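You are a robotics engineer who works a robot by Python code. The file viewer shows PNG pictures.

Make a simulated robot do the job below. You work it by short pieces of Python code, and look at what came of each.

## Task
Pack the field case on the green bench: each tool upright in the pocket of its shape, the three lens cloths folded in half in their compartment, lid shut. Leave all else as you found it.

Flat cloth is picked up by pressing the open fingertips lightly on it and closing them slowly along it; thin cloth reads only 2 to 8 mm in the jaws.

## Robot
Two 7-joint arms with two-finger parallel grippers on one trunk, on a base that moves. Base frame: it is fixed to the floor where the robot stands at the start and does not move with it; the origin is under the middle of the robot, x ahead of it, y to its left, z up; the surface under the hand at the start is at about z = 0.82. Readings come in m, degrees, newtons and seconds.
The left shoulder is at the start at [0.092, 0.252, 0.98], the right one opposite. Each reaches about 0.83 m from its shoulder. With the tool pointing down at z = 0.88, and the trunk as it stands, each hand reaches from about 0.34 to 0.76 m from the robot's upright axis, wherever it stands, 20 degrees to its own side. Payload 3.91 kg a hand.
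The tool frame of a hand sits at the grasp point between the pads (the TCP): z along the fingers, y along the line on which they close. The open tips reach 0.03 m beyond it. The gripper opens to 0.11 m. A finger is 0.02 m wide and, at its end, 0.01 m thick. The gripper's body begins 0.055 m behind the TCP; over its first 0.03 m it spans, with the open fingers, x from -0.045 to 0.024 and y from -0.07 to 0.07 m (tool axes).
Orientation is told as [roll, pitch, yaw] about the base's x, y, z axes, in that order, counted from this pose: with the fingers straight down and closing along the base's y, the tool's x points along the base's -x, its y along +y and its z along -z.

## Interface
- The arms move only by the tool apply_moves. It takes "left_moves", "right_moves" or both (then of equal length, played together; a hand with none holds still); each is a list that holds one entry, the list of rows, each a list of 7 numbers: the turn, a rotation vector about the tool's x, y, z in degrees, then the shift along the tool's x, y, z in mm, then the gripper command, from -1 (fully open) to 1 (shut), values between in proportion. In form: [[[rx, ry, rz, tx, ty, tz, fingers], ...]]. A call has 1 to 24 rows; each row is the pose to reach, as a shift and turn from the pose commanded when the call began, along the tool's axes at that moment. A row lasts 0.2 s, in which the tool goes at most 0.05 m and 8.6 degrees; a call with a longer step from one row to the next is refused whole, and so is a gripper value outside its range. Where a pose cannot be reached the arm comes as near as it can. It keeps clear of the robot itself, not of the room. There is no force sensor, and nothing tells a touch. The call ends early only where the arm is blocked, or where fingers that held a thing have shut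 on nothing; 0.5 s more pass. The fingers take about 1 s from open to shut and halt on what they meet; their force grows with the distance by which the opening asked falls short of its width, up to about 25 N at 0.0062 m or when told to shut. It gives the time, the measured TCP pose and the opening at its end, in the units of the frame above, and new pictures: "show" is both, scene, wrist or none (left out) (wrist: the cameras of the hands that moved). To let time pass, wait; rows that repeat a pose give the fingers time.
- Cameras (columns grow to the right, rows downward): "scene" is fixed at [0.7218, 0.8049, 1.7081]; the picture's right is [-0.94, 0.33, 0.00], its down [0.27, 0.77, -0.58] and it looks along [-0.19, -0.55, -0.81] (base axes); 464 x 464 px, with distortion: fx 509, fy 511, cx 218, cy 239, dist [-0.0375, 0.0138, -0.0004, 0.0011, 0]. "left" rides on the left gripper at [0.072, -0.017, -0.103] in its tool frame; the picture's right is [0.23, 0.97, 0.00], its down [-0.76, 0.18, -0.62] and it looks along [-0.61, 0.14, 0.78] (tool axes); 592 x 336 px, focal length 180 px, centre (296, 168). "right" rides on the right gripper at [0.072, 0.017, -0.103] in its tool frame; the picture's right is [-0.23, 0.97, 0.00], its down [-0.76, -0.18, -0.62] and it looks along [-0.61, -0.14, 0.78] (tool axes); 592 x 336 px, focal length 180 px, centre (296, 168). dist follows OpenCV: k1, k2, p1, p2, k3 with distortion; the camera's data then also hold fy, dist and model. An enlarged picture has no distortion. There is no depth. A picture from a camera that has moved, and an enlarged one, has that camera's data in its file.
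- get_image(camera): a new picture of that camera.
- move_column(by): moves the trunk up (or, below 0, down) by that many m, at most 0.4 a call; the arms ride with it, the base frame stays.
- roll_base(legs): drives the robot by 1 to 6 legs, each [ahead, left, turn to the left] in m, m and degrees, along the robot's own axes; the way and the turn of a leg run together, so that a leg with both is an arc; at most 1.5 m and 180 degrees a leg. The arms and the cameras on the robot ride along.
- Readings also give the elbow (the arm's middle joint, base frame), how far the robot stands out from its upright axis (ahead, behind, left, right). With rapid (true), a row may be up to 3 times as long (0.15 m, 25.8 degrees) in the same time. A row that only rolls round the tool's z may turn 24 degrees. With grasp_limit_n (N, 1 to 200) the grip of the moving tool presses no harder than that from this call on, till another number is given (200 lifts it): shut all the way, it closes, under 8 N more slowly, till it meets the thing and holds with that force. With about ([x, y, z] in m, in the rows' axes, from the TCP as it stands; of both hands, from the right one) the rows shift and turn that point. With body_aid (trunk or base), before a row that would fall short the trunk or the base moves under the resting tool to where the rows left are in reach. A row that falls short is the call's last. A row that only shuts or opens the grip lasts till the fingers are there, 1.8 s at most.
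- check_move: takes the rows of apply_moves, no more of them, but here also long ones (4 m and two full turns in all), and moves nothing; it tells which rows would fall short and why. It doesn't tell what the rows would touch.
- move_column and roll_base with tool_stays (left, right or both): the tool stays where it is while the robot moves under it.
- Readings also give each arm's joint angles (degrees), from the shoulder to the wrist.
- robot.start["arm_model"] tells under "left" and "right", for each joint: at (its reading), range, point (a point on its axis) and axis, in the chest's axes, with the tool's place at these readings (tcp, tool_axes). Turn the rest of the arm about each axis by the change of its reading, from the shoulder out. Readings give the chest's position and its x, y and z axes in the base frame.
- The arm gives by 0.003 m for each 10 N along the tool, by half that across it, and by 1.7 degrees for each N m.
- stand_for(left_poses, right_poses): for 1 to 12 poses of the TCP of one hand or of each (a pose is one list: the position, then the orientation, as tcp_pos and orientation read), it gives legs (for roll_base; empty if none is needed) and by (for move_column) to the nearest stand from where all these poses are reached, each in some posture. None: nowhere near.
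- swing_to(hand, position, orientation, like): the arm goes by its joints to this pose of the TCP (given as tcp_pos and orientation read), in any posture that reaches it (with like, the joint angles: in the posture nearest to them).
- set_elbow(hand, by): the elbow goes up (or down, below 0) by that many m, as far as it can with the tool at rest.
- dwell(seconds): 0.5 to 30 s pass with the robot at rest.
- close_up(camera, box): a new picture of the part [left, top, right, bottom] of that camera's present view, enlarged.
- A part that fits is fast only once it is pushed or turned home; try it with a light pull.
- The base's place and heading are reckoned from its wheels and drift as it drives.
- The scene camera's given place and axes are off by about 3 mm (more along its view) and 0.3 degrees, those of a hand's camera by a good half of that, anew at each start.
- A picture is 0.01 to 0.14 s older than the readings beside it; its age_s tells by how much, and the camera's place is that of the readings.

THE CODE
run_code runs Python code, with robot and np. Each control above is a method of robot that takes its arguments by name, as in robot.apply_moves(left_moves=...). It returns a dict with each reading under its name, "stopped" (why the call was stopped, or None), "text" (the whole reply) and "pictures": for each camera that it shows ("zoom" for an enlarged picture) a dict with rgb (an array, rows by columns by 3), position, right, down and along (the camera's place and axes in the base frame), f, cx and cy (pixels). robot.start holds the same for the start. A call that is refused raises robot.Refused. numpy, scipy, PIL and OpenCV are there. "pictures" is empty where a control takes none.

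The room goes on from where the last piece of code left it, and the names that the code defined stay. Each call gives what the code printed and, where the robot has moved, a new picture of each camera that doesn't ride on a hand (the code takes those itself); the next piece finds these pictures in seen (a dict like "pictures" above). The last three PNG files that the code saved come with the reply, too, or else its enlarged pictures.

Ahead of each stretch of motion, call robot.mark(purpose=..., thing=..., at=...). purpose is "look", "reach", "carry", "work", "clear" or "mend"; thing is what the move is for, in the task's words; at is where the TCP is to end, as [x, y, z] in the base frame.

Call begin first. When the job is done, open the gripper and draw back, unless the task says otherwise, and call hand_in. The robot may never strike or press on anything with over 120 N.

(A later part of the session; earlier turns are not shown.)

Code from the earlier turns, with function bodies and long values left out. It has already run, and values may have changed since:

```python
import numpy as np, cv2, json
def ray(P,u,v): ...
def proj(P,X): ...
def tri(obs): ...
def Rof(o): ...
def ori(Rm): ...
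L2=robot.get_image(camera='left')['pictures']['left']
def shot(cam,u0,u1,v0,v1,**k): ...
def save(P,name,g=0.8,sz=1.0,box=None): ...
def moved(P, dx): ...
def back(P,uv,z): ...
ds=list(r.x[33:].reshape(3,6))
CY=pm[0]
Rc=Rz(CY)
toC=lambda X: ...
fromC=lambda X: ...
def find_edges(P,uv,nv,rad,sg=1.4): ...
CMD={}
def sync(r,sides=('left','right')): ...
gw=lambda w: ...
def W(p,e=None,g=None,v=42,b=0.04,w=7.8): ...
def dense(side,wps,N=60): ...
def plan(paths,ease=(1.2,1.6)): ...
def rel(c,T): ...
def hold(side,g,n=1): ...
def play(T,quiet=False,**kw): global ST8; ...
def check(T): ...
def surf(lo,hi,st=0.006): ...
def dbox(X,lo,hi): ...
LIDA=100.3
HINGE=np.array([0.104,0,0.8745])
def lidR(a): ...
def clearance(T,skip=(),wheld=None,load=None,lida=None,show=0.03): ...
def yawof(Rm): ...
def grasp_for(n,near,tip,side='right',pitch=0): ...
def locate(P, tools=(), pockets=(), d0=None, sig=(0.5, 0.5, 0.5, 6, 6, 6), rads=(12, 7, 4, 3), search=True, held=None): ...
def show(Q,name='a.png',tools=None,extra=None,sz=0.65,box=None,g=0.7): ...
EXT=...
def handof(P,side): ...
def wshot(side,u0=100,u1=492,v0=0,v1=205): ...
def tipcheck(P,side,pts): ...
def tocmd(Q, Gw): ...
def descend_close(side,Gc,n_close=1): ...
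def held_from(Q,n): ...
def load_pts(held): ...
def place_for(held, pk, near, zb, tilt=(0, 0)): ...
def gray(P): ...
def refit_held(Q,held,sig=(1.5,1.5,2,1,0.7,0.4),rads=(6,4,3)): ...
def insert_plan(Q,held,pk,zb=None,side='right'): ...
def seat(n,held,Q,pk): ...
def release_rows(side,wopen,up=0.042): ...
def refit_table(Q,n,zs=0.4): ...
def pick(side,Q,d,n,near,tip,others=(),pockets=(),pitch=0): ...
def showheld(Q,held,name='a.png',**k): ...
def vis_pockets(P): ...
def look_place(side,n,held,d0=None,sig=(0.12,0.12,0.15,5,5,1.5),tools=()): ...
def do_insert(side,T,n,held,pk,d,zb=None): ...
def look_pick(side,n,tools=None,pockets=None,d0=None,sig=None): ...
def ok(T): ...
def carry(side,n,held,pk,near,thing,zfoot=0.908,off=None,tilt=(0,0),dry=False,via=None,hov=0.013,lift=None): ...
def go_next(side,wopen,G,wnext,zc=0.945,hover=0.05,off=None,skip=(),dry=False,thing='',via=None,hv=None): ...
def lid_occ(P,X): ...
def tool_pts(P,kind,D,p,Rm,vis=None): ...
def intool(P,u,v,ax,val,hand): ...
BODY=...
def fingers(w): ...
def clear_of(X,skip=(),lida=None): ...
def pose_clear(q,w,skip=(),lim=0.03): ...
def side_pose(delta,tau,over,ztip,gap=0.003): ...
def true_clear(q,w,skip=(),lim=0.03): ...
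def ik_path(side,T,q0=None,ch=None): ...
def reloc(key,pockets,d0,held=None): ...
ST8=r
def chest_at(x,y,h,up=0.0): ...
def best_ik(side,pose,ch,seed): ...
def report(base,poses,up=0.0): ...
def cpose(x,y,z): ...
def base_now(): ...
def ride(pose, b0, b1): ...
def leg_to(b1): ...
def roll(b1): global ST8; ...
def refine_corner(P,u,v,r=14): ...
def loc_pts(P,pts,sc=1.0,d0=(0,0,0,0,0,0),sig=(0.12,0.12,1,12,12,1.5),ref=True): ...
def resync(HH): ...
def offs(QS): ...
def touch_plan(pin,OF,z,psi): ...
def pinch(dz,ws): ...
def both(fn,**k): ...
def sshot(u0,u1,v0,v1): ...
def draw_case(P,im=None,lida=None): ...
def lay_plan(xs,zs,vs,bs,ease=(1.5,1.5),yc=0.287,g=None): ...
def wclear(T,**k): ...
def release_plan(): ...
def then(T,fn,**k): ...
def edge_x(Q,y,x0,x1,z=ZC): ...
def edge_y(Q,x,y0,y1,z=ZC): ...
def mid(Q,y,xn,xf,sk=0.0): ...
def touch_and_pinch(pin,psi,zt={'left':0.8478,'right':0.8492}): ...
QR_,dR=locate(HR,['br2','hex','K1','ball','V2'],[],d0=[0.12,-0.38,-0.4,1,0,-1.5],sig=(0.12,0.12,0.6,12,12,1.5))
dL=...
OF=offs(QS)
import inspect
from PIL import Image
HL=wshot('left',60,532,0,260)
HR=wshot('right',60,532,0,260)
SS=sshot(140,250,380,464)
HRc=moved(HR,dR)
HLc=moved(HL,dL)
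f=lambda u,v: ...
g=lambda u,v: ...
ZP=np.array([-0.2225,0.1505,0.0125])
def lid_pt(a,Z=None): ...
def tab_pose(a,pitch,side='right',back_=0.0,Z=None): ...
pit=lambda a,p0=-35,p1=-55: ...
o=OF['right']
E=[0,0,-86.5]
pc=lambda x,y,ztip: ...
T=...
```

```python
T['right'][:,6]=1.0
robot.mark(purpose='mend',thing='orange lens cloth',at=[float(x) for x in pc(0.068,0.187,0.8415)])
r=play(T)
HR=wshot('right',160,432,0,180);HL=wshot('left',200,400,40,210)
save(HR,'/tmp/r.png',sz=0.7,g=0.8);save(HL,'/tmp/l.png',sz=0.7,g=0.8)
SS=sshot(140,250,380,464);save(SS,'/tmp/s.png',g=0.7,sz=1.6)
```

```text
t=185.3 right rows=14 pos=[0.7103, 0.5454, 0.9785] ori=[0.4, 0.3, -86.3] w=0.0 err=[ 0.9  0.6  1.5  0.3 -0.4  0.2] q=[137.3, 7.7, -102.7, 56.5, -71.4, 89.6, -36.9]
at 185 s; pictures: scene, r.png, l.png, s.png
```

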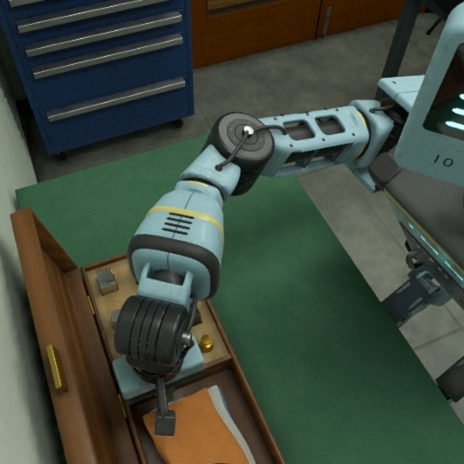

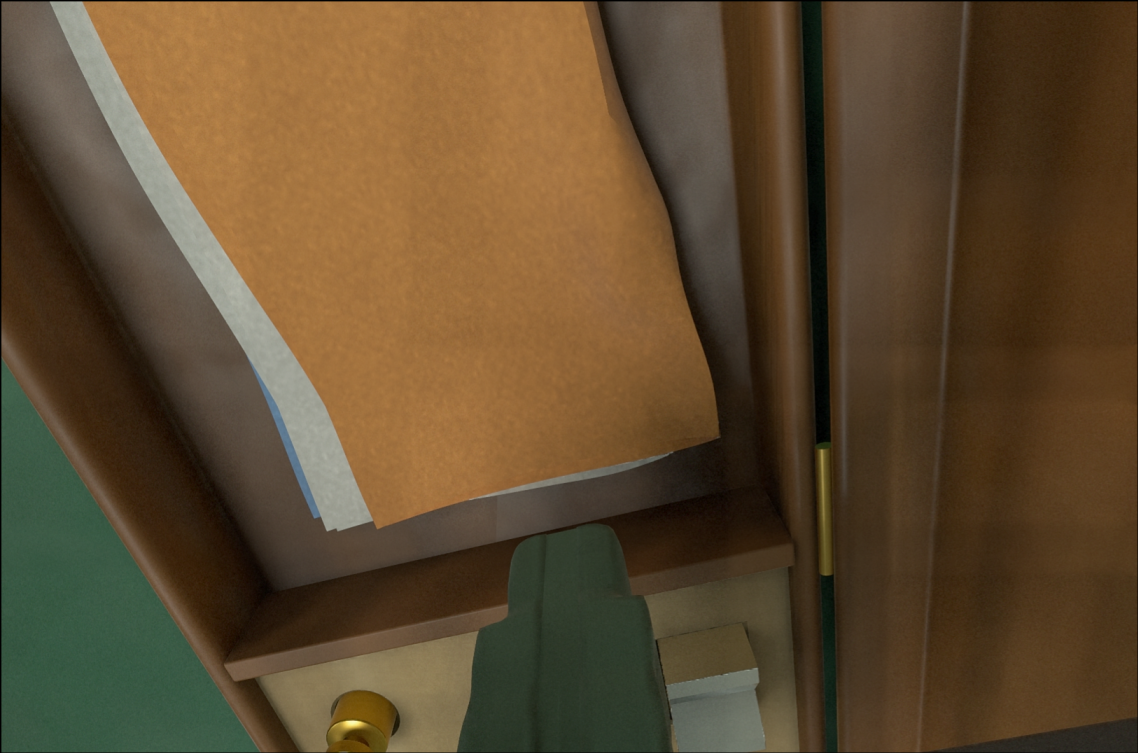

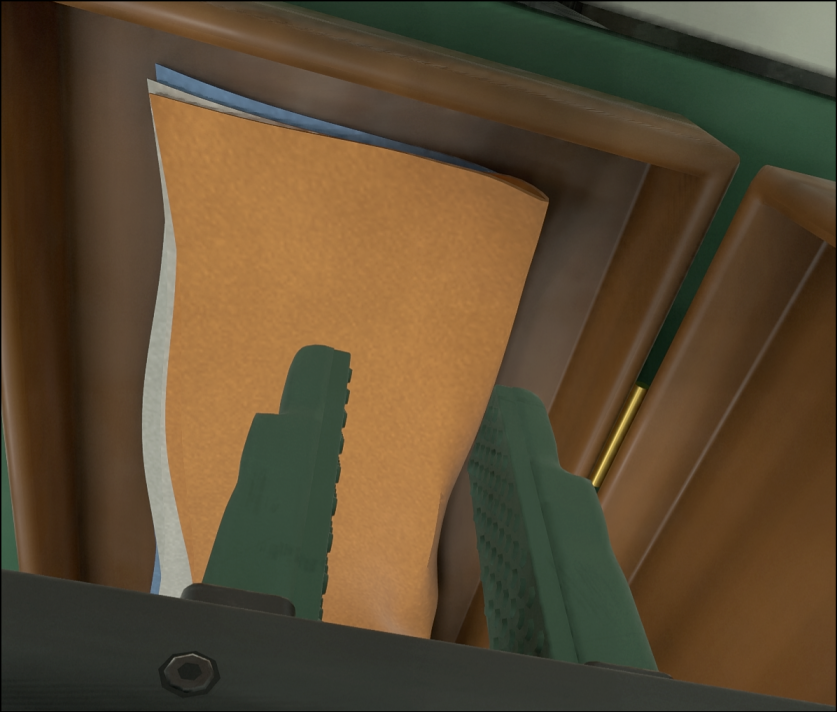

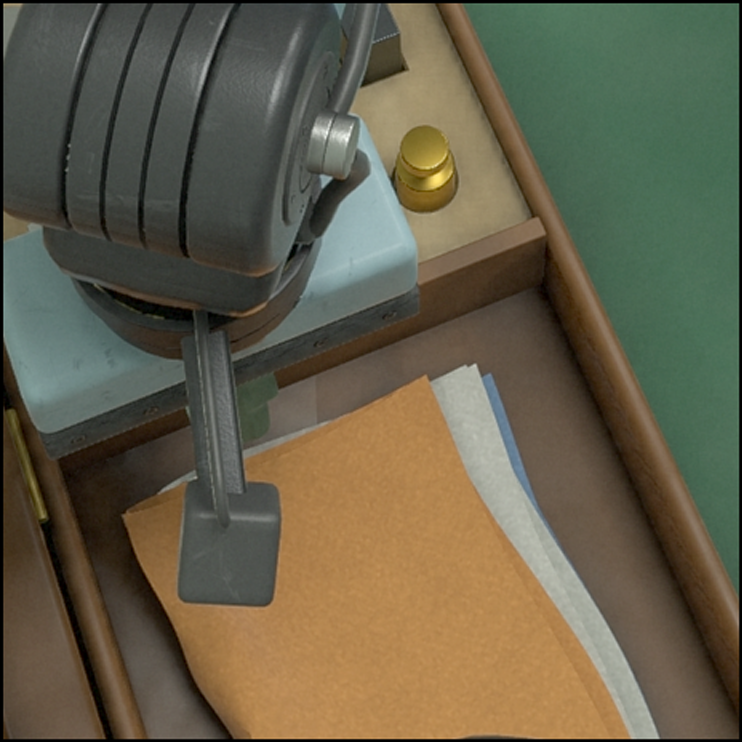

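```python
PL=robot.get_image(camera='left')['pictures']['left'];save(PL,'/tmp/l.png',g=0.7,sz=2)
P0,P1=-40,-45
pre=tab_pose(LIDA,P0,'right',0.055)
cl=CMD['left']
T=plan({'right':[W(fromC([0.02,0.17,1.10]),[0,-22,-32],g=gw(0.085),v=42,b=0.07),W(pre[:3],pre[3:],v=35)],
        'left':[W([0.55,0.765,1.02],cl[3:],g=gw(0.05),b=0.07),W([0.44,0.76,1.0],cl[3:])]})
for sd_ in T:
    out=ik_path(sd_,T[sd_])
    for row,(q,el,e) in list(zip(T[sd_],out))[::2]+[(T[sd_][-1],out[-1])]: print(sd_,row.round(3),q.round(0),el.round(2),round(e,4))
wclear(T,show=0.08);check(T)
```

```text
right [  0.709   0.544   0.983   0.     -1.13  -83.701  -0.545] [ 138.    7. -103.   56.  -71.   91.  -40.] [0.52 0.31 1.16] 0.0
right [  0.706   0.539   1.013   0.     -6.509 -70.375  -0.545] [ 141.    5. -103.   54.  -73.   96.  -53.] [0.51 0.32 1.18] 0.0001
right [  0.703   0.535   1.044   0.    -11.952 -56.945  -0.545] [ 144.    5. -103.   56.  -76.   99.  -65.] [0.5  0.32 1.2 ] 0.0001
right [  0.706   0.53    1.072   0.    -17.579 -43.592  -0.545] [ 148.    5. -104.   59.  -79.   99.  -77.] [0.49 0.31 1.21] 0.0001
right [  0.717   0.525   1.097   0.    -23.454 -30.346  -0.545] [ 150.    7. -104.   62.  -84.   96.  -89.] [0.49 0.3  1.23] 0.0001
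right [  0.736   0.521   1.12    0.    -29.608 -17.227  -0.545] [ 152.    9. -104.   64.  -88.   91. -101.] [0.49 0.29 1.24] 0.0001
right [  0.765   0.516   1.14    0.    -36.068  -4.256  -0.545] [ 153.   12. -103.   66.  -93.   82. -114.] [0.49 0.27 1.24] 0.0002
right [  0.784   0.513   1.151   0.    -40.      3.498  -0.545] [ 152.   15. -102.   66.  -95.   76. -122.] [0.49 0.26 1.24] 0.0
right [  0.784   0.513   1.151   0.    -40.      3.498  -0.545] [ 152.   15. -102.   66.  -95.   76. -122.] [0.49 0.26 1.24] 0.0
left [  0.674   0.752   0.996   0.      0.    -86.5     0.091] [ 131.   20.  -86.   64.   95. -100.  -52.] [0.41 0.9  1.13] 0.0002
left [  0.639   0.756   1.003   0.      0.    -86.5     0.091] [ 132.   26.  -85.   76.   97. -101.  -46.] [0.39 0.93 1.13] 0.0
left [  0.606   0.759   1.009   0.      0.    -86.5     0.091] [ 132.   31.  -84.   86.   98. -102.  -40.] [0.38 0.95 1.13] 0.0
left [  0.575   0.761   1.013   0.      0.    -86.5     0.091] [ 133.   35.  -83.   94.  100. -102.  -36.] [0.36 0.97 1.13] 0.0
left [  0.542   0.763   1.013   0.      0.    -86.5     0.091] [ 133.   39.  -83.  102.  102. -102.  -32.] [0.35 0.99 1.13] 0.0
left [  0.508   0.763   1.011   0.      0.    -86.5     0.091] [ 133.   43.  -82.  110.  104. -102.  -27.] [0.33 1.01 1.13] 0.0
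left [  0.469   0.761   1.005   0.      0.    -86.5     0.091] [ 133.   47.  -81.  119.  106. -101.  -22.] [0.31 1.02 1.13] 0.0
left [  0.44    0.76    1.      0.      0.    -86.5     0.091] [ 133.   49.  -81.  125.  107. -100.  -18.] [0.3  1.03 1.13] 0.0001
left [  0.44    0.76    1.      0.      0.    -86.5     0.091] [ 133.   49.  -81.  125.  107. -100.  -18.] [0.3  1.03 1.13] 0.0001
right 15 rows; clearance mm {'tab': np.float64(37.9), 'lid': np.float64(43.0), 'hex': np.float64(63.7), 'V2': np.float64(66.8), 'wall': np.float64(68.2), 'case': np.float64(72.3), 'br2': np.float64(73.0)}
left 15 rows; clearance mm {'lid': np.float64(60.7)}
every row is in reach
at 185 s; pictures: scene, l.png
```

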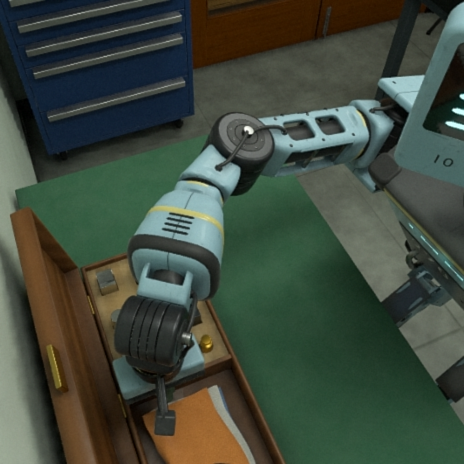

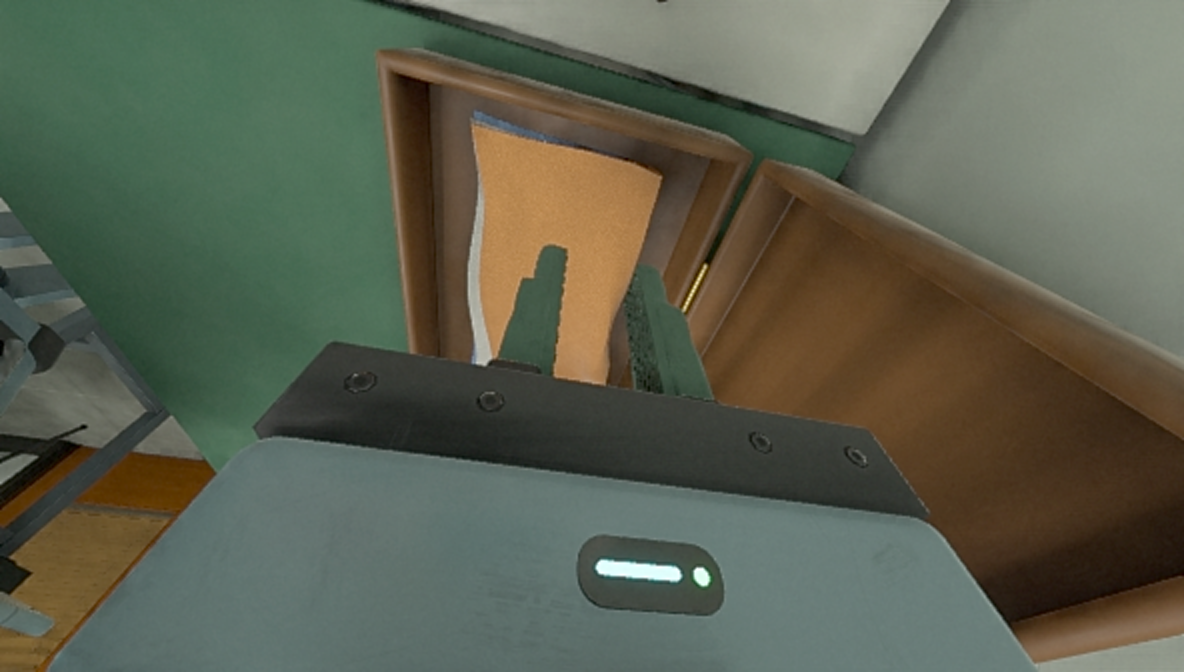

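```python
def walk(o,name,depth=0):
    if isinstance(o,dict):
        if 'rgb' in o and 'position' in o and 'along' in o: yield name,o;return
        if depth<3:
            for k,v in list(o.items()): yield from walk(v,f'{name}[{k!r}]',depth+1)
    elif isinstance(o,(list,tuple)) and depth<3 and len(o)<60:
        for i,v in enumerate(o): yield from walk(v,f'{name}[{i}]',depth+1)
pics=[]
for k,v in list(globals().items()):
    if k.startswith('_'): continue
    pics+=list(walk(v,k))
pics+=list(walk(robot.start,'start'))
tg=np.array([[0.32,1.03,1.05],[0.35,1.03,0.85]])
seenid=set()
for n,P in pics:
    if id(P) in seenid: continue
    seenid.add(id(P))
    d=(tg-np.array(P['position']))@np.array(P['along']);uv=proj(P,tg);h,w=P['rgb'].shape[:2]
    ins=(d>0.05)&(uv[:,0]>0)&(uv[:,0]<w)&(uv[:,1]>0)&(uv[:,1]<h)
    if ins.any(): print(n,np.round(P['position'],2),uv.round(0).tolist(),(w,h),ins)
print(len(seenid))
for n,P in pics:
    if P.get('side')=='left' and 'cmd' in P: print(n,P['cmd'].round(3),P.get('q'))
```

```text
s['pictures']['left'] [0.22 0.35 1.3 ] [[618.0, 189.0], [509.0, 148.0]] (592, 336) [False  True]
L [0.22 0.35 1.3 ] [[618.0, 189.0], [509.0, 148.0]] (592, 336) [False  True]
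Zc [0.22 0.35 1.3 ] [[618.0, 189.0], [509.0, 148.0]] (592, 336) [False  True]
L1 [0.22 0.35 1.4 ] [[561.0, 160.0], [482.0, 133.0]] (592, 336) [ True  True]
L2 [0.33 0.73 1.4 ] [[446.0, 94.0], [391.0, 84.0]] (592, 336) [ True  True]
HS['K2_hover'] [0.84 0.11 0.96] [[-195.0, -543.0], [351.0, 23.0]] (2810, 1226) [False  True]
HS['K2_grasp'] [0.84 0.15 0.95] [[-313.0, -552.0], [295.0, 44.0]] (2810, 1226) [False  True]
114
H [  0.618   0.451   0.915   0.      0.    -40.   ] [125.1, 20.1, -89.5, 101.5, 93.8, -90.9, 34.0]
HS['br2_hover'] [  0.496   0.488   0.93    0.      0.    -42.   ] [128.1, 31.0, -87.7, 129.5, 98.1, -91.0, 49.4]
HS['br2_grasp'] [  0.497   0.489   0.859   0.      0.    -42.176] [121.5, 31.0, -95.0, 130.0, 86.7, -86.4, 49.3]
HS['br2_place'] [  0.618   0.451   0.915   0.      0.    -40.   ] [125.1, 20.1, -89.5, 101.5, 93.8, -90.9, 34.0]
HS['br2_in'] [  0.616   0.452   0.892   0.      0.    -40.   ] [123.7, 20.3, -91.7, 102.3, 92.0, -88.5, 34.5]
Q [  0.618   0.451   0.915   0.      0.    -40.   ] [125.1, 20.1, -89.5, 101.5, 93.8, -90.9, 34.0]
H2 [  0.497   0.489   0.859   0.      0.    -42.176] [121.5, 31.0, -95.0, 130.0, 86.7, -86.4, 49.3]
Q2 [  0.497   0.489   0.859   0.      0.    -42.176] [121.5, 31.0, -95.0, 130.0, 86.7, -86.4, 49.3]
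Qa [  0.418   0.44    0.846   0.      0.    -89.   ] [117.6, 31.8, -93.1, 128.5, 84.2, -88.1, 6.4]
HL [  0.682   0.751   0.994   0.      0.    -86.5  ] [130.7, 18.8, -86.4, 60.8, 94.8, -100.1, -53.6]
QL_ [  0.502   0.724   1.029   0.      0.    -86.108] [135.8, 37.7, -82.2, 109.5, 106.9, -101.4, -21.5]
QS['left'] [  0.502   0.724   1.029   0.      0.    -86.108] [135.8, 37.7, -82.2, 109.5, 106.9, -101.4, -21.5]
HL2 [  0.706   0.75    0.876   0.      0.    -86.5  ] [120.6, 15.5, -90.1, 54.7, 89.9, -89.4, -57.3]
Qx [  0.584   0.735   1.028   0.      0.    -86.5  ] [134.0, 30.2, -83.3, 90.0, 101.5, -102.6, -34.3]
HLc [  0.682   0.751   0.994   0.      0.    -86.5  ] [130.6, 18.8, -86.4, 61.0, 94.8, -100.0, -53.5]
at 185 s; pictures: none, as the robot has not moved
```

```python
im=cv2.resize(L2['rgb'],None,fx=2.5,fy=2.5,interpolation=cv2.INTER_CUBIC).copy()
for p in [[0.30,1.03,1.13],[0.30,1.03,0.82],[0.44,0.76,0.82]]:
    u,v=proj(L2,p)[0]*2.5;cv2.circle(im,(int(u),int(v)),6,(255,0,0),2)
save(im,'/tmp/l.png',g=0.7)
```

```text
at 185 s; pictures: l.png
```

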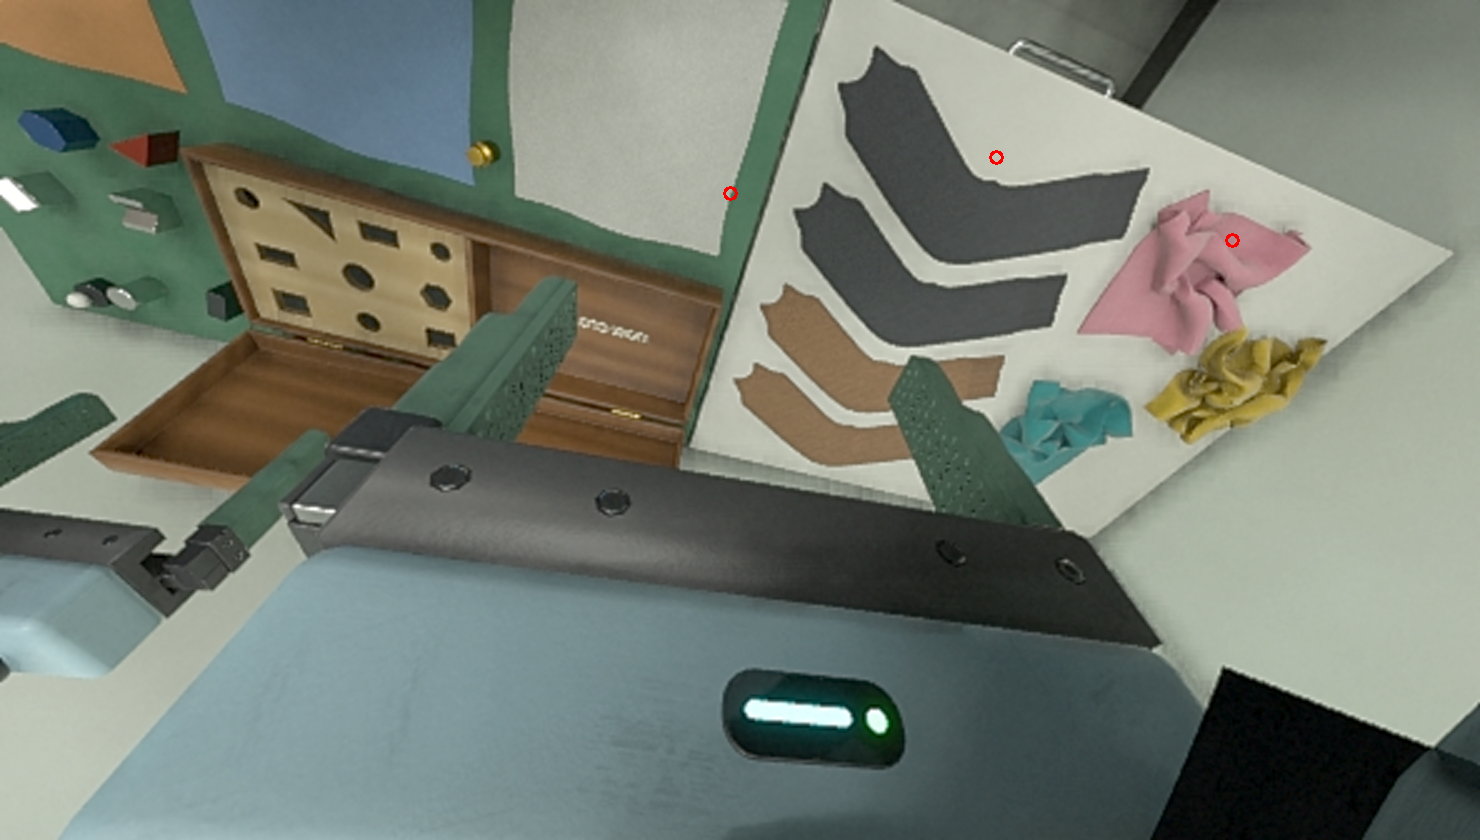

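```python
T=plan({'right':[W(fromC([0.02,0.17,1.10]),[0,-22,-32],g=gw(0.085),v=42,b=0.07),W(pre[:3],pre[3:],v=35)],
        'left':[W([0.55,0.765,1.01],cl[3:],g=-1.0,b=0.07),W([0.44,0.76,1.0],cl[3:])]})
wclear(T,show=0.06);ok(T)
robot.mark(purpose='reach',thing='lid of the field case (its brass tab)',at=[float(x) for x in tab_pose(LIDA,P0)[:3]])
r=play(T)
HT=wshot('right',180,412,40,200);save(HT,'/tmp/r.png',sz=0.9,g=0.8)
SS=sshot(0,260,200,464);save(SS,'/tmp/s.png',g=0.7,sz=1.0)
HL=wshot('left',150,592,0,260);save(HL,'/tmp/l.png',sz=0.5,g=0.7)
print(HT['rgb'].shape,SS['rgb'].shape)
```

```text
right 15 rows; clearance mm {'tab': np.float64(37.9), 'lid': np.float64(43.0)}
left 15 rows; clearance mm {'lid': np.float64(45.3)}
every row is in reach
t=188.7 right rows=15 pos=[0.7846, 0.5121, 1.1524] ori=[0.7, -40.3, 2.8] w=0.0849 err=[ 0.2 -0.7  1.8  0.6 -0.3 -0.2] q=[151.6, 15.0, -101.0, 66.1, -96.0, 76.7, -121.6]
t=188.7 left rows=15 pos=[0.4394, 0.7605, 0.9997] ori=[-0.2, -0.2, -86.6] w=0.1095 err=[-0.6  0.5 -0.3 -0.2  0.2 -0.1] q=[134.1, 49.4, -81.8, 125.0, 107.4, -99.5, -18.7]
(957, 1387, 3) (786, 774, 3)
at 189 s; pictures: scene, r.png, s.png, l.png
```

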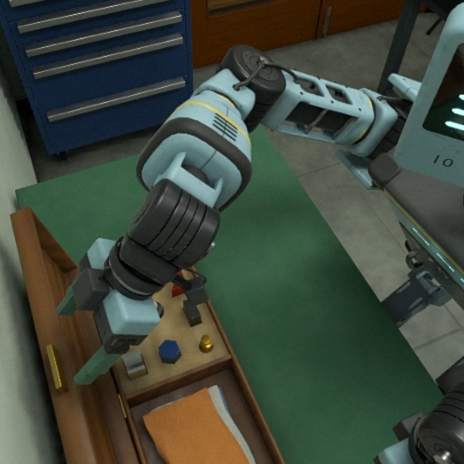

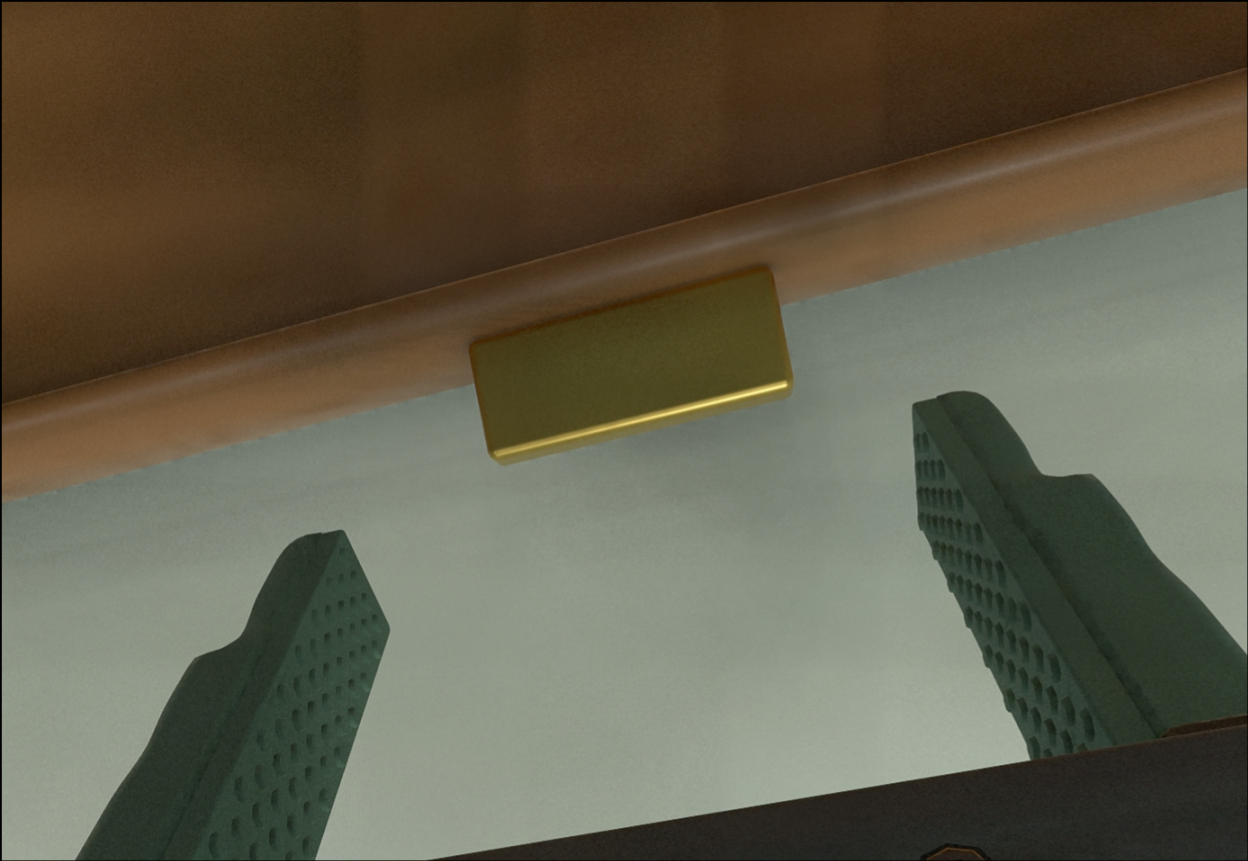

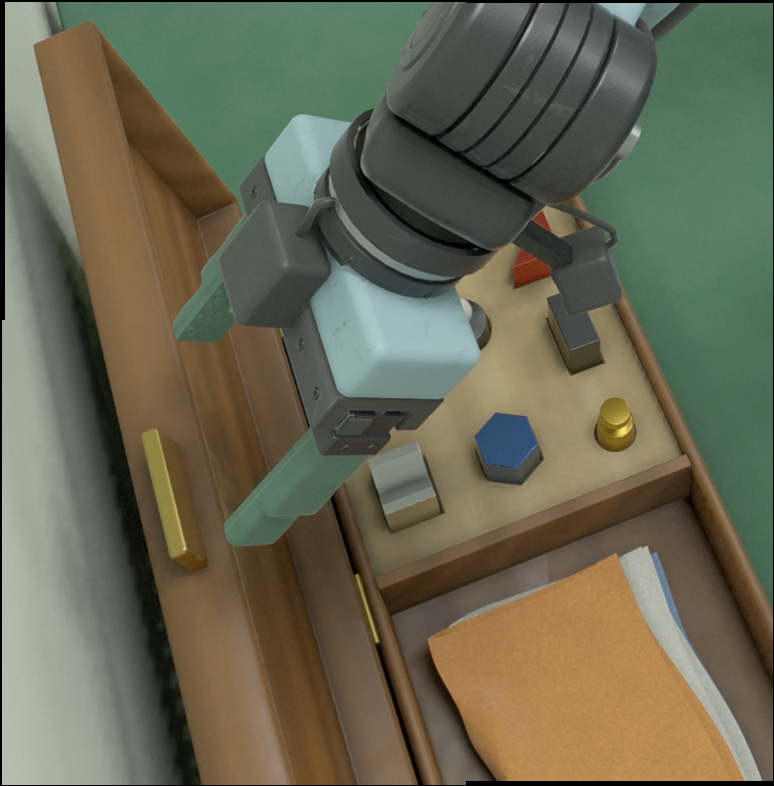

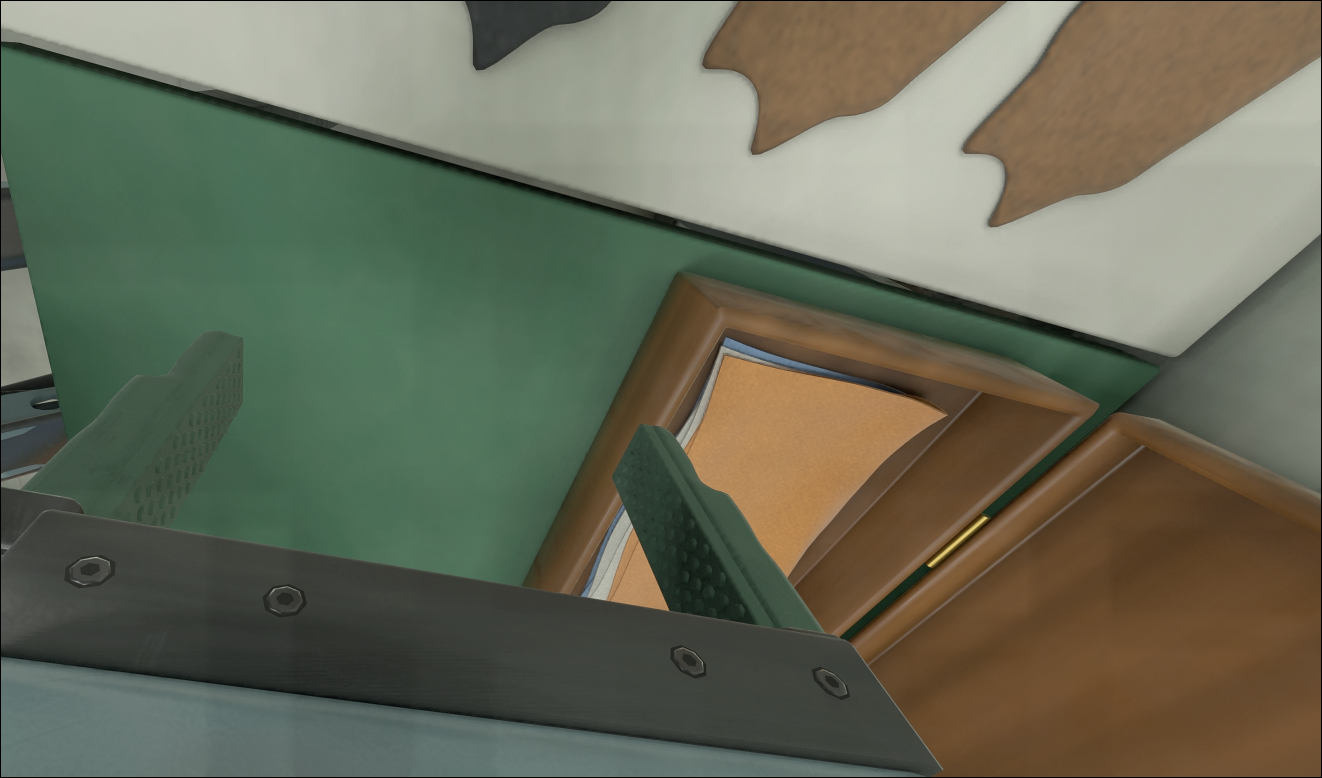

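```python
ST=moved(shot('scene',30,110,295,400,w=78,h=78),ds[2]);print(ST['rgb'].shape)
def boxlines(lo,hi):
    import itertools
    c=np.array(list(itertools.product(*zip(lo,hi))));return [(c[i],c[j]) for i in range(8) for j in range(i) if (np.abs(c[i]-c[j])>1e-9).sum()==1]
def drawl(P,im,segs,col,s=1.0):
    for a,b in segs:
        uv=proj(P,np.array([a,b]))*s-0.5
        cv2.line(im,tuple(np.round(uv[0]*16).astype(int)),tuple(np.round(uv[1]*16).astype(int)),col,1,cv2.LINE_AA,4)
def overlay(P,s,a,hand=None,tab=((-0.231,0.12,0.008),(-0.205,0.181,0.017)),g=0.7):
    im=cv2.resize((255*(P['rgb']/255.)**g).astype(np.uint8),None,fx=s,fy=s,interpolation=cv2.INTER_CUBIC)
    drawl(P,im,[(lid_pt(a,p),lid_pt(a,q)) for p,q in boxlines(*tab)],(0,255,255),s)
    drawl(P,im,[(lid_pt(a,np.array([-0.207,0.05,z])),lid_pt(a,np.array([-0.207,0.25,z]))) for z in(0,0.036)],(255,255,0),s)
    if hand is not None:
        p,Rm,w=hand
        for sg in(1,-1): drawl(P,im,[(p+Rm@(u*[1,sg,1]),p+Rm@(v*[1,sg,1])) for u,v in boxlines((-0.01,w/2,0),(0.01,w/2+0.01,0.03))],(255,0,255),s)
    return im
ph,Rh,wh=HT['hand']
Image.fromarray(overlay(ST,1.7,LIDA,(ph,Rh,wh))).save('/tmp/s.png')
Image.fromarray(overlay(HT,0.9,LIDA,(ph,Rh,wh))).save('/tmp/r.png')
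print(ph,ori(Rh),CMD['right'])
```

```text
(623, 476, 3)
[0.7839 0.5119 1.1521] [  0.6431 -40.27     2.9337] [  0.7844   0.5128   1.1506   0.     -40.       3.4982]
at 189 s; pictures: s.png, r.png
```

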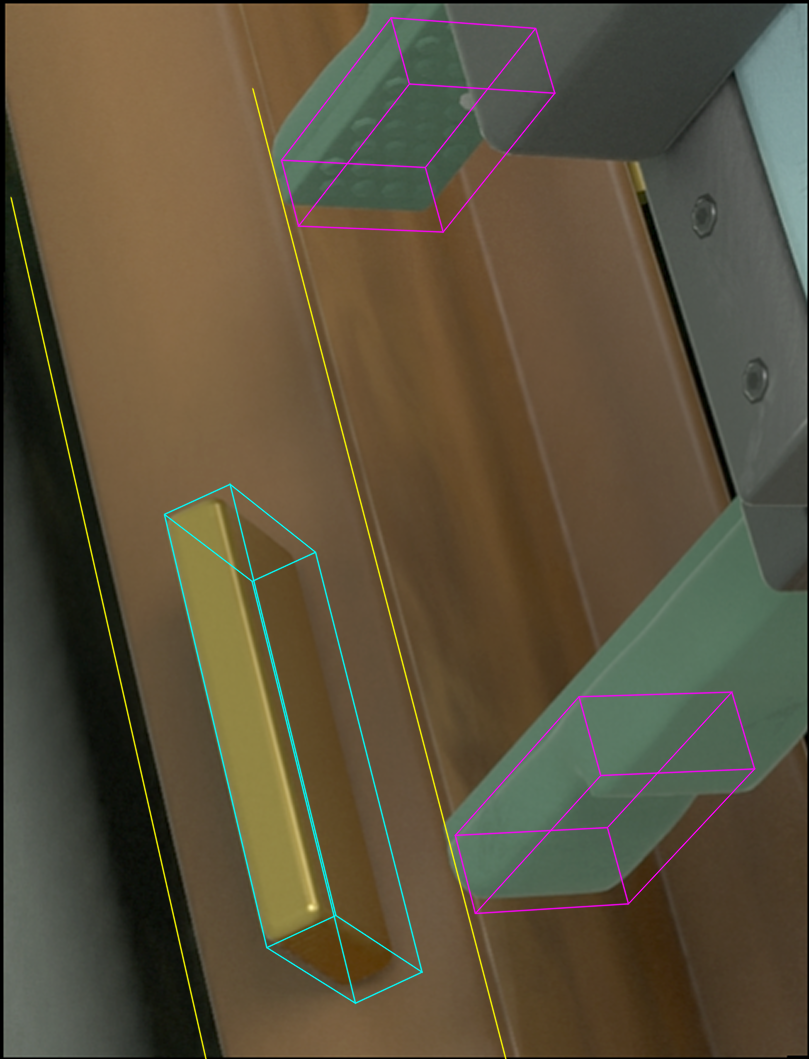

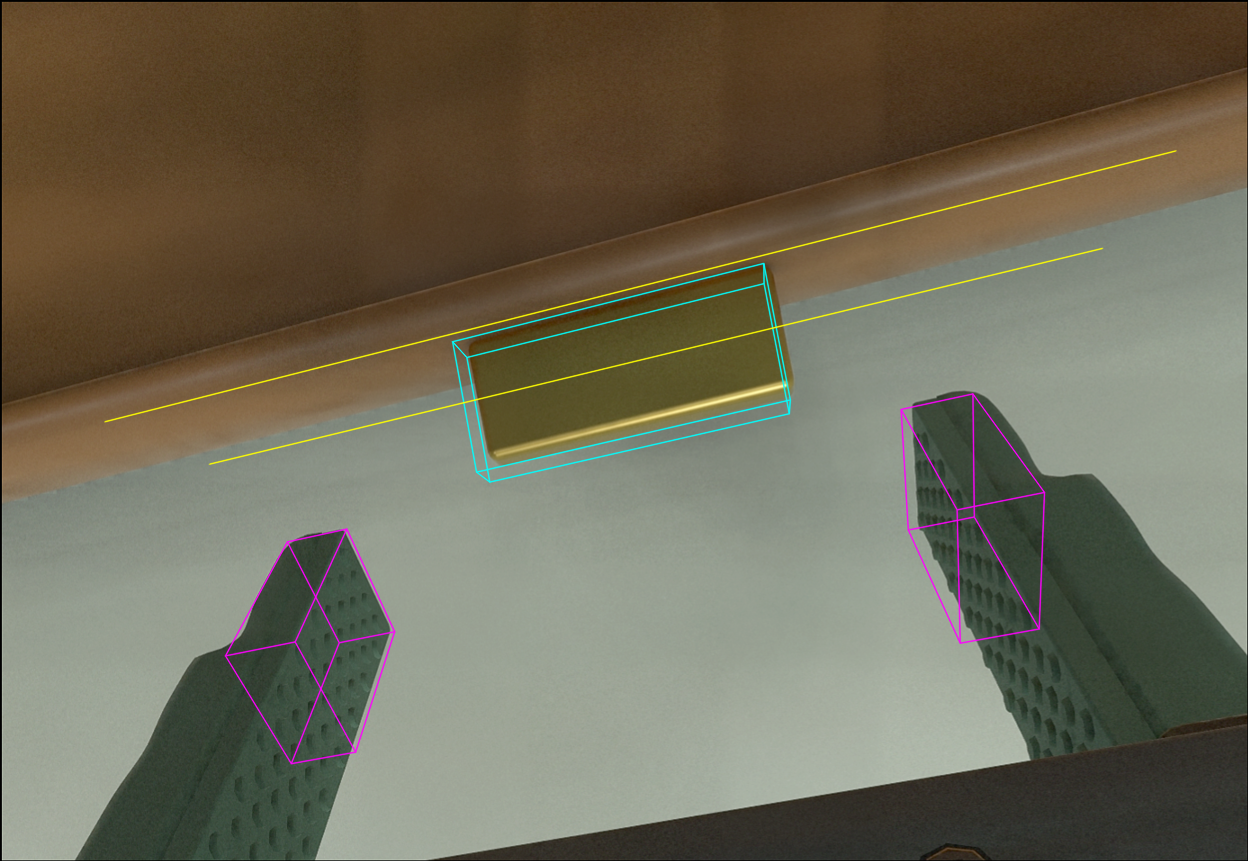

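```python
from scipy.optimize import least_squares
print(HT['position'],EXT['right'])
sc=lambda u,v:np.array([u,v])/1.7;wr=lambda u,v:np.array([u,v])/0.9
def tabpts(p):
    xb,xt,y0,y1,z0,z1=p
    return [lid_pt(LIDA,np.array(z)) for z in[(xb,y0,z0),(xb,y1,z0),(xt,y0,z0),(xt,y1,z0),(xt,y0,z1),(xt,y1,z1)]]
so=np.array([sc(292,552),sc(395,962),sc(221,494),sc(328,917),sc(163,516),sc(266,945)])
wo=np.array([wr(468,343),wr(772,263),wr(490,457),wr(793,384),wr(499,466),wr(793,397)])
ft=lambda o,w:[ph+o+Rh@np.array(v) for v in[(-0.0095,-w/2,0.03),(0.0095,-w/2,0.03),(-0.0095,w/2,0.03)]]
fo=np.array([sc(291,205),sc(426,210),sc(446,822)])
fw=np.array([wr(343,530),wr(390,630),wr(912,404),wr(918,526)])
def res(v):
    p=v[:6];o=v[6:9];w=v[9];Pw=moved(HT,np.r_[v[10:13],o*1000]);X=np.array(tabpts(p))
    F=np.array([ph+o+Rh@np.array(u) for u in[(0.0095,-w/2,0.03),(-0.0095,-w/2,0.03),(0.0095,w/2,0.03),(-0.0095,w/2,0.03)]])
    return np.r_[(proj(ST,X)-so).ravel()/3,(proj(Pw,X)-wo).ravel()/3,(proj(ST,ft(o,w))-fo).ravel()/3,(proj(Pw,F)-fw).ravel()/5,(o-OF['right'])/0.003,v[10:13]/0.4,(w-0.086)/0.002]
v0=np.r_[-0.205,-0.231,0.12,0.181,0.008,0.017,OF['right'],0.086,0,0,0]
s_=least_squares(res,v0,x_scale=np.r_[[1e-3]*10,[.2]*3]);print(s_.x.round(4),s_.fun.round(1))
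cov=np.linalg.inv(s_.jac.T@s_.jac);print(np.sqrt(np.diag(cov)).round(4))
TABF=s_.x.copy()
print(toC(np.array(tabpts(TABF[:6]))).round(4))
```

```text
[0.6611 0.5213 1.1842] (array([ 0.0725,  0.0168, -0.1033]), array([[-0.2285, -0.7618, -0.6061],
       [ 0.9735, -0.1775, -0.144 ],
       [ 0.0021, -0.623 ,  0.7822]]))
[-0.2048 -0.2276  0.1187  0.1786  0.0107  0.0183  0.0012 -0.0032 -0.0009  0.0869  0.0797 -0.1283 -0.2006] [ 0.6  0.2  0.7  0.5 -0.2 -0.1 -1.  -0.4  0.3  0.6 -0.3 -0.5 -0.3 -0.1 -0.2  0.8 -0.6 -0.3  0.6  0.1  0.1 -0.3  0.3 -0.2 -0.4 -0.2  0.  -0.   0.4
  0.2  0.4  0.3  0.2 -0.3 -0.3  0.8 -0.2 -0.7 -0.1 -0.9  0.4  0.2 -0.3 -0.5  0.4]
[0.0025 0.0024 0.0013 0.0012 0.0009 0.001  0.0005 0.0012 0.0024 0.0005 0.2159 0.1164 0.1264]
[[0.1511 0.1187 1.0741]
 [0.1511 0.1786 1.0741]
 [0.1552 0.1187 1.0966]
 [0.1552 0.1786 1.0966]
 [0.1627 0.1187 1.0952]
 [0.1627 0.1786 1.0952]]
at 189 s; pictures: none, as the robot has not moved
```

```python
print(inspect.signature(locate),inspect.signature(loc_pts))
def plane_xz(P,uv):
    o,d=ray(P,*uv);o=toC(o);d=d@Rc;return o[[0,2]],d[[0,2]]/np.linalg.norm(d[[0,2]])
obs=[('left',moved(HL,dL),[(929*2,566*2),(988*2,517*2)]),('right',moved(HR,dR),[(823/0.7,444/0.7),(825/0.7,574/0.7)]),('scene',SS,[(358,574),(377,641)])]
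for n,P,uvs in obs:
    for uv in uvs:
        o,d=plane_xz(P,uv);print(n,o.round(3),d.round(3),'x at z=.8745: %.4f'%(o[0]+d[0]*(0.8745-o[1])/d[1]),'z at x=.104: %.4f'%(o[1]+d[1]*(0.104-o[0])/d[0]))
Pl=moved(HL,dL);im=cv2.resize((255*(HL['rgb']/255.)**0.7).astype(np.uint8),None,fx=0.8,fy=0.8,interpolation=cv2.INTER_AREA)
drawl(Pl,im,[(fromC(a),fromC(b)) for a,b in boxlines((-0.103,0.2,0.817),(0.103,0.441,0.872))],(0,255,255),0.8)
drawl(Pl,im,[(fromC(HINGE+[0,0.2,0]),fromC(HINGE+[0,0.44,0]))],(255,0,255),0.8)
drawl(Pl,im,[(lid_pt(LIDA,a),lid_pt(LIDA,b)) for a,b in boxlines((-0.205,0.2,0),(-0.002,0.441,0.036))],(255,255,0),0.8)
Image.fromarray(im[350:1150,800:]).save('/tmp/l.png')
```

```text
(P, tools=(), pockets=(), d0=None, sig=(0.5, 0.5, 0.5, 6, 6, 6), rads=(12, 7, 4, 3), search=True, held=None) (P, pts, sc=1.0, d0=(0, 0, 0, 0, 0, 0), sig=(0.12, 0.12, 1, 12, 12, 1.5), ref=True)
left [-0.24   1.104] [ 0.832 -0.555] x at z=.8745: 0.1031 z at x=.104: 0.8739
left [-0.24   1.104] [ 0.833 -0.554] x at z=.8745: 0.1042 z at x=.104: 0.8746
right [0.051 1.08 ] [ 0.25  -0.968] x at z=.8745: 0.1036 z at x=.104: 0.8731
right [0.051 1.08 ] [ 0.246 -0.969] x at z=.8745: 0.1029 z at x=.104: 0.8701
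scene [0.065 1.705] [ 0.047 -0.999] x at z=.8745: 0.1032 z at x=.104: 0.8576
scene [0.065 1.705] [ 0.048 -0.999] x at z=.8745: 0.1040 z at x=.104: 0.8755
at 189 s; pictures: l.png
```

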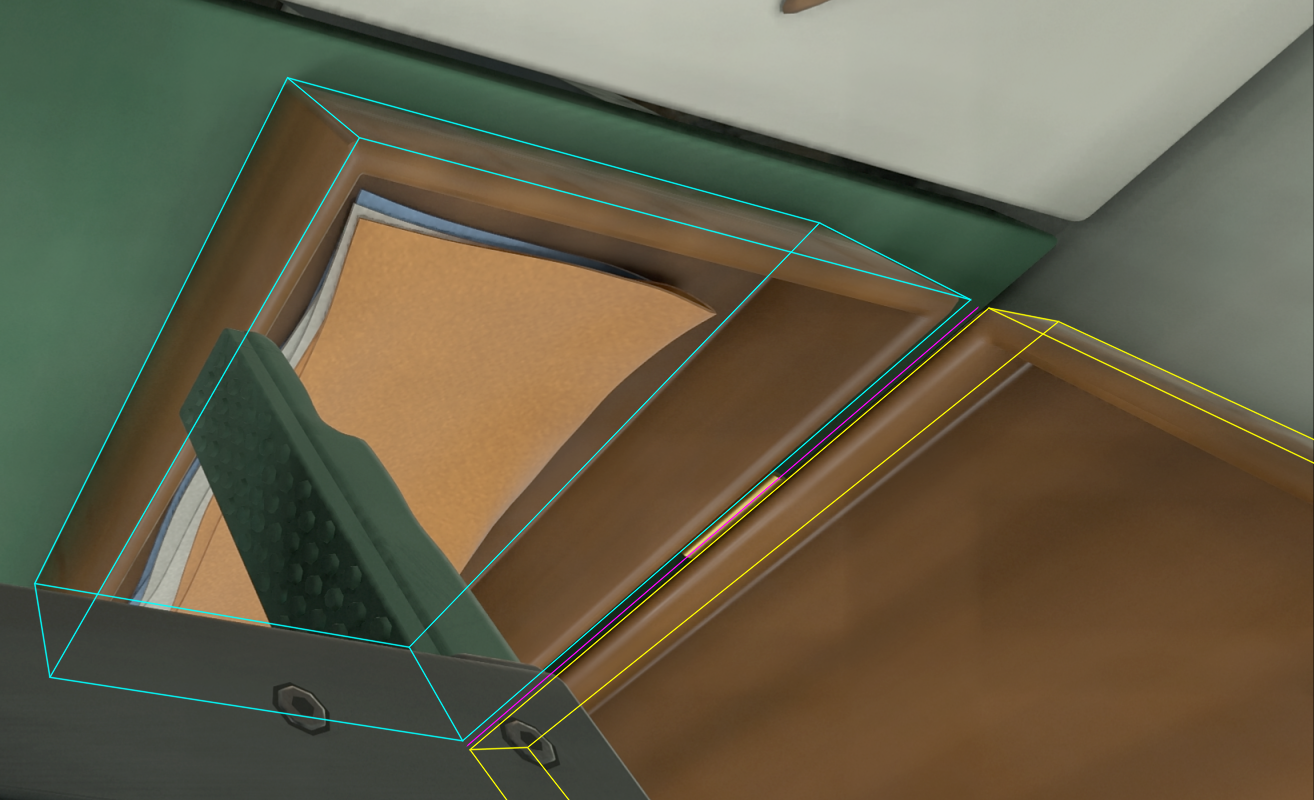

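```python
HINGE=np.array([0.1037,0,0.8742])
ZP=np.array([-0.2213,0.1487,0.0145])
O0=TABF[6:9];O1=np.array([0.0014,-0.002,-0.0015])
def tab_pose(a,back_=0.0,dZ=(0,0,0)):
    f=a/LIDA;e=np.array([0,P1+(P0-P1)*f,CY]);d=Rof(e)[:,2]
    return np.r_[lid_pt(a,ZP+np.array(dZ))-(0.020+back_)*d-(O1+(O0-O1)*f),e]
g0=tab_pose(LIDA)
meas_err=np.array(ST8['right_tcp_pos'])-CMD['right'][:3];print(meas_err,ph-CMD['right'][:3])
g0[:3]-=np.array([0,-0.0008,0.0015])   # the arm's steady tracking error in this posture
T=plan({'right':[W(g0[:3],g0[3:],g=gw(0.076),v=18)]})
T['right']=np.vstack([T['right'],np.r_[g0,1.0]])
for q in T['right']: print(q.round(4))
# clearances of the fingertips to the lid's front face and the wall
for a in(LIDA,80,60,40,20,0):
    q=tab_pose(a);F=fingers(0.06)@Rof(q[3:]).T+q[:3]+O0;B=BODY@Rof(q[3:]).T+q[:3]+O0
    Z=(toC(np.vstack([F,B]))-HINGE)@lidR(a);k=(Z[:,2]>-0.002)&(Z[:,2]<0.038)
    print(a,'face gap %.1f'%((-0.2045-Z[k,0].max())*1000),'wall %.0f'%((0.203-toC(np.vstack([F,B]))[:,0].max())*1000),'bench %.0f'%((np.vstack([F,B])[:,2].min()-0.817)*1000))
ok(T)
r=play(T)
HT2=wshot('right',180,412,60,220);save(HT2,'/tmp/r.png',sz=0.8,g=0.8)
ST2=moved(shot('scene',30,110,295,400,w=78,h=78),ds[2]);save(ST2,'/tmp/s.png',sz=1.5,g=0.7)
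```

```text
[ 0.0002 -0.0007  0.0018] [-0.0004 -0.0009  0.0015]
[  0.7887   0.5133   1.1452   0.     -40.       3.4982  -0.3818]
[  0.7988   0.5143   1.1325   0.     -40.       3.4982  -0.3818]
[  0.8091   0.5154   1.1196   0.     -40.       3.4982  -0.3818]
[  0.8183   0.5164   1.1081   0.     -40.       3.4982  -0.3818]
[  0.8215   0.5167   1.1041   0.     -40.       3.4982  -0.3818]
[  0.8215   0.5167   1.1041   0.     -40.       3.4982   1.    ]
100.3 face gap 2.7 wall 31 bench 258
80 face gap 3.2 wall 109 bench 264
60 face gap 5.2 wall 183 bench 242
40 face gap 6.0 wall 246 bench 197
20 face gap 3.8 wall 288 bench 133
0 face gap 3.0 wall 307 bench 58
every row is in reach
t=191.1 right rows=6 pos=[0.8217, 0.5156, 1.1056] ori=[0.4, -40.4, 3.1] w=0.0599 err=[ 0.2 -1.1  1.5  0.3 -0.4 -0.1] q=[145.9, 12.3, -102.5, 59.2, -98.5, 71.7, -124.3]
at 191 s; pictures: scene, r.png, s.png
```

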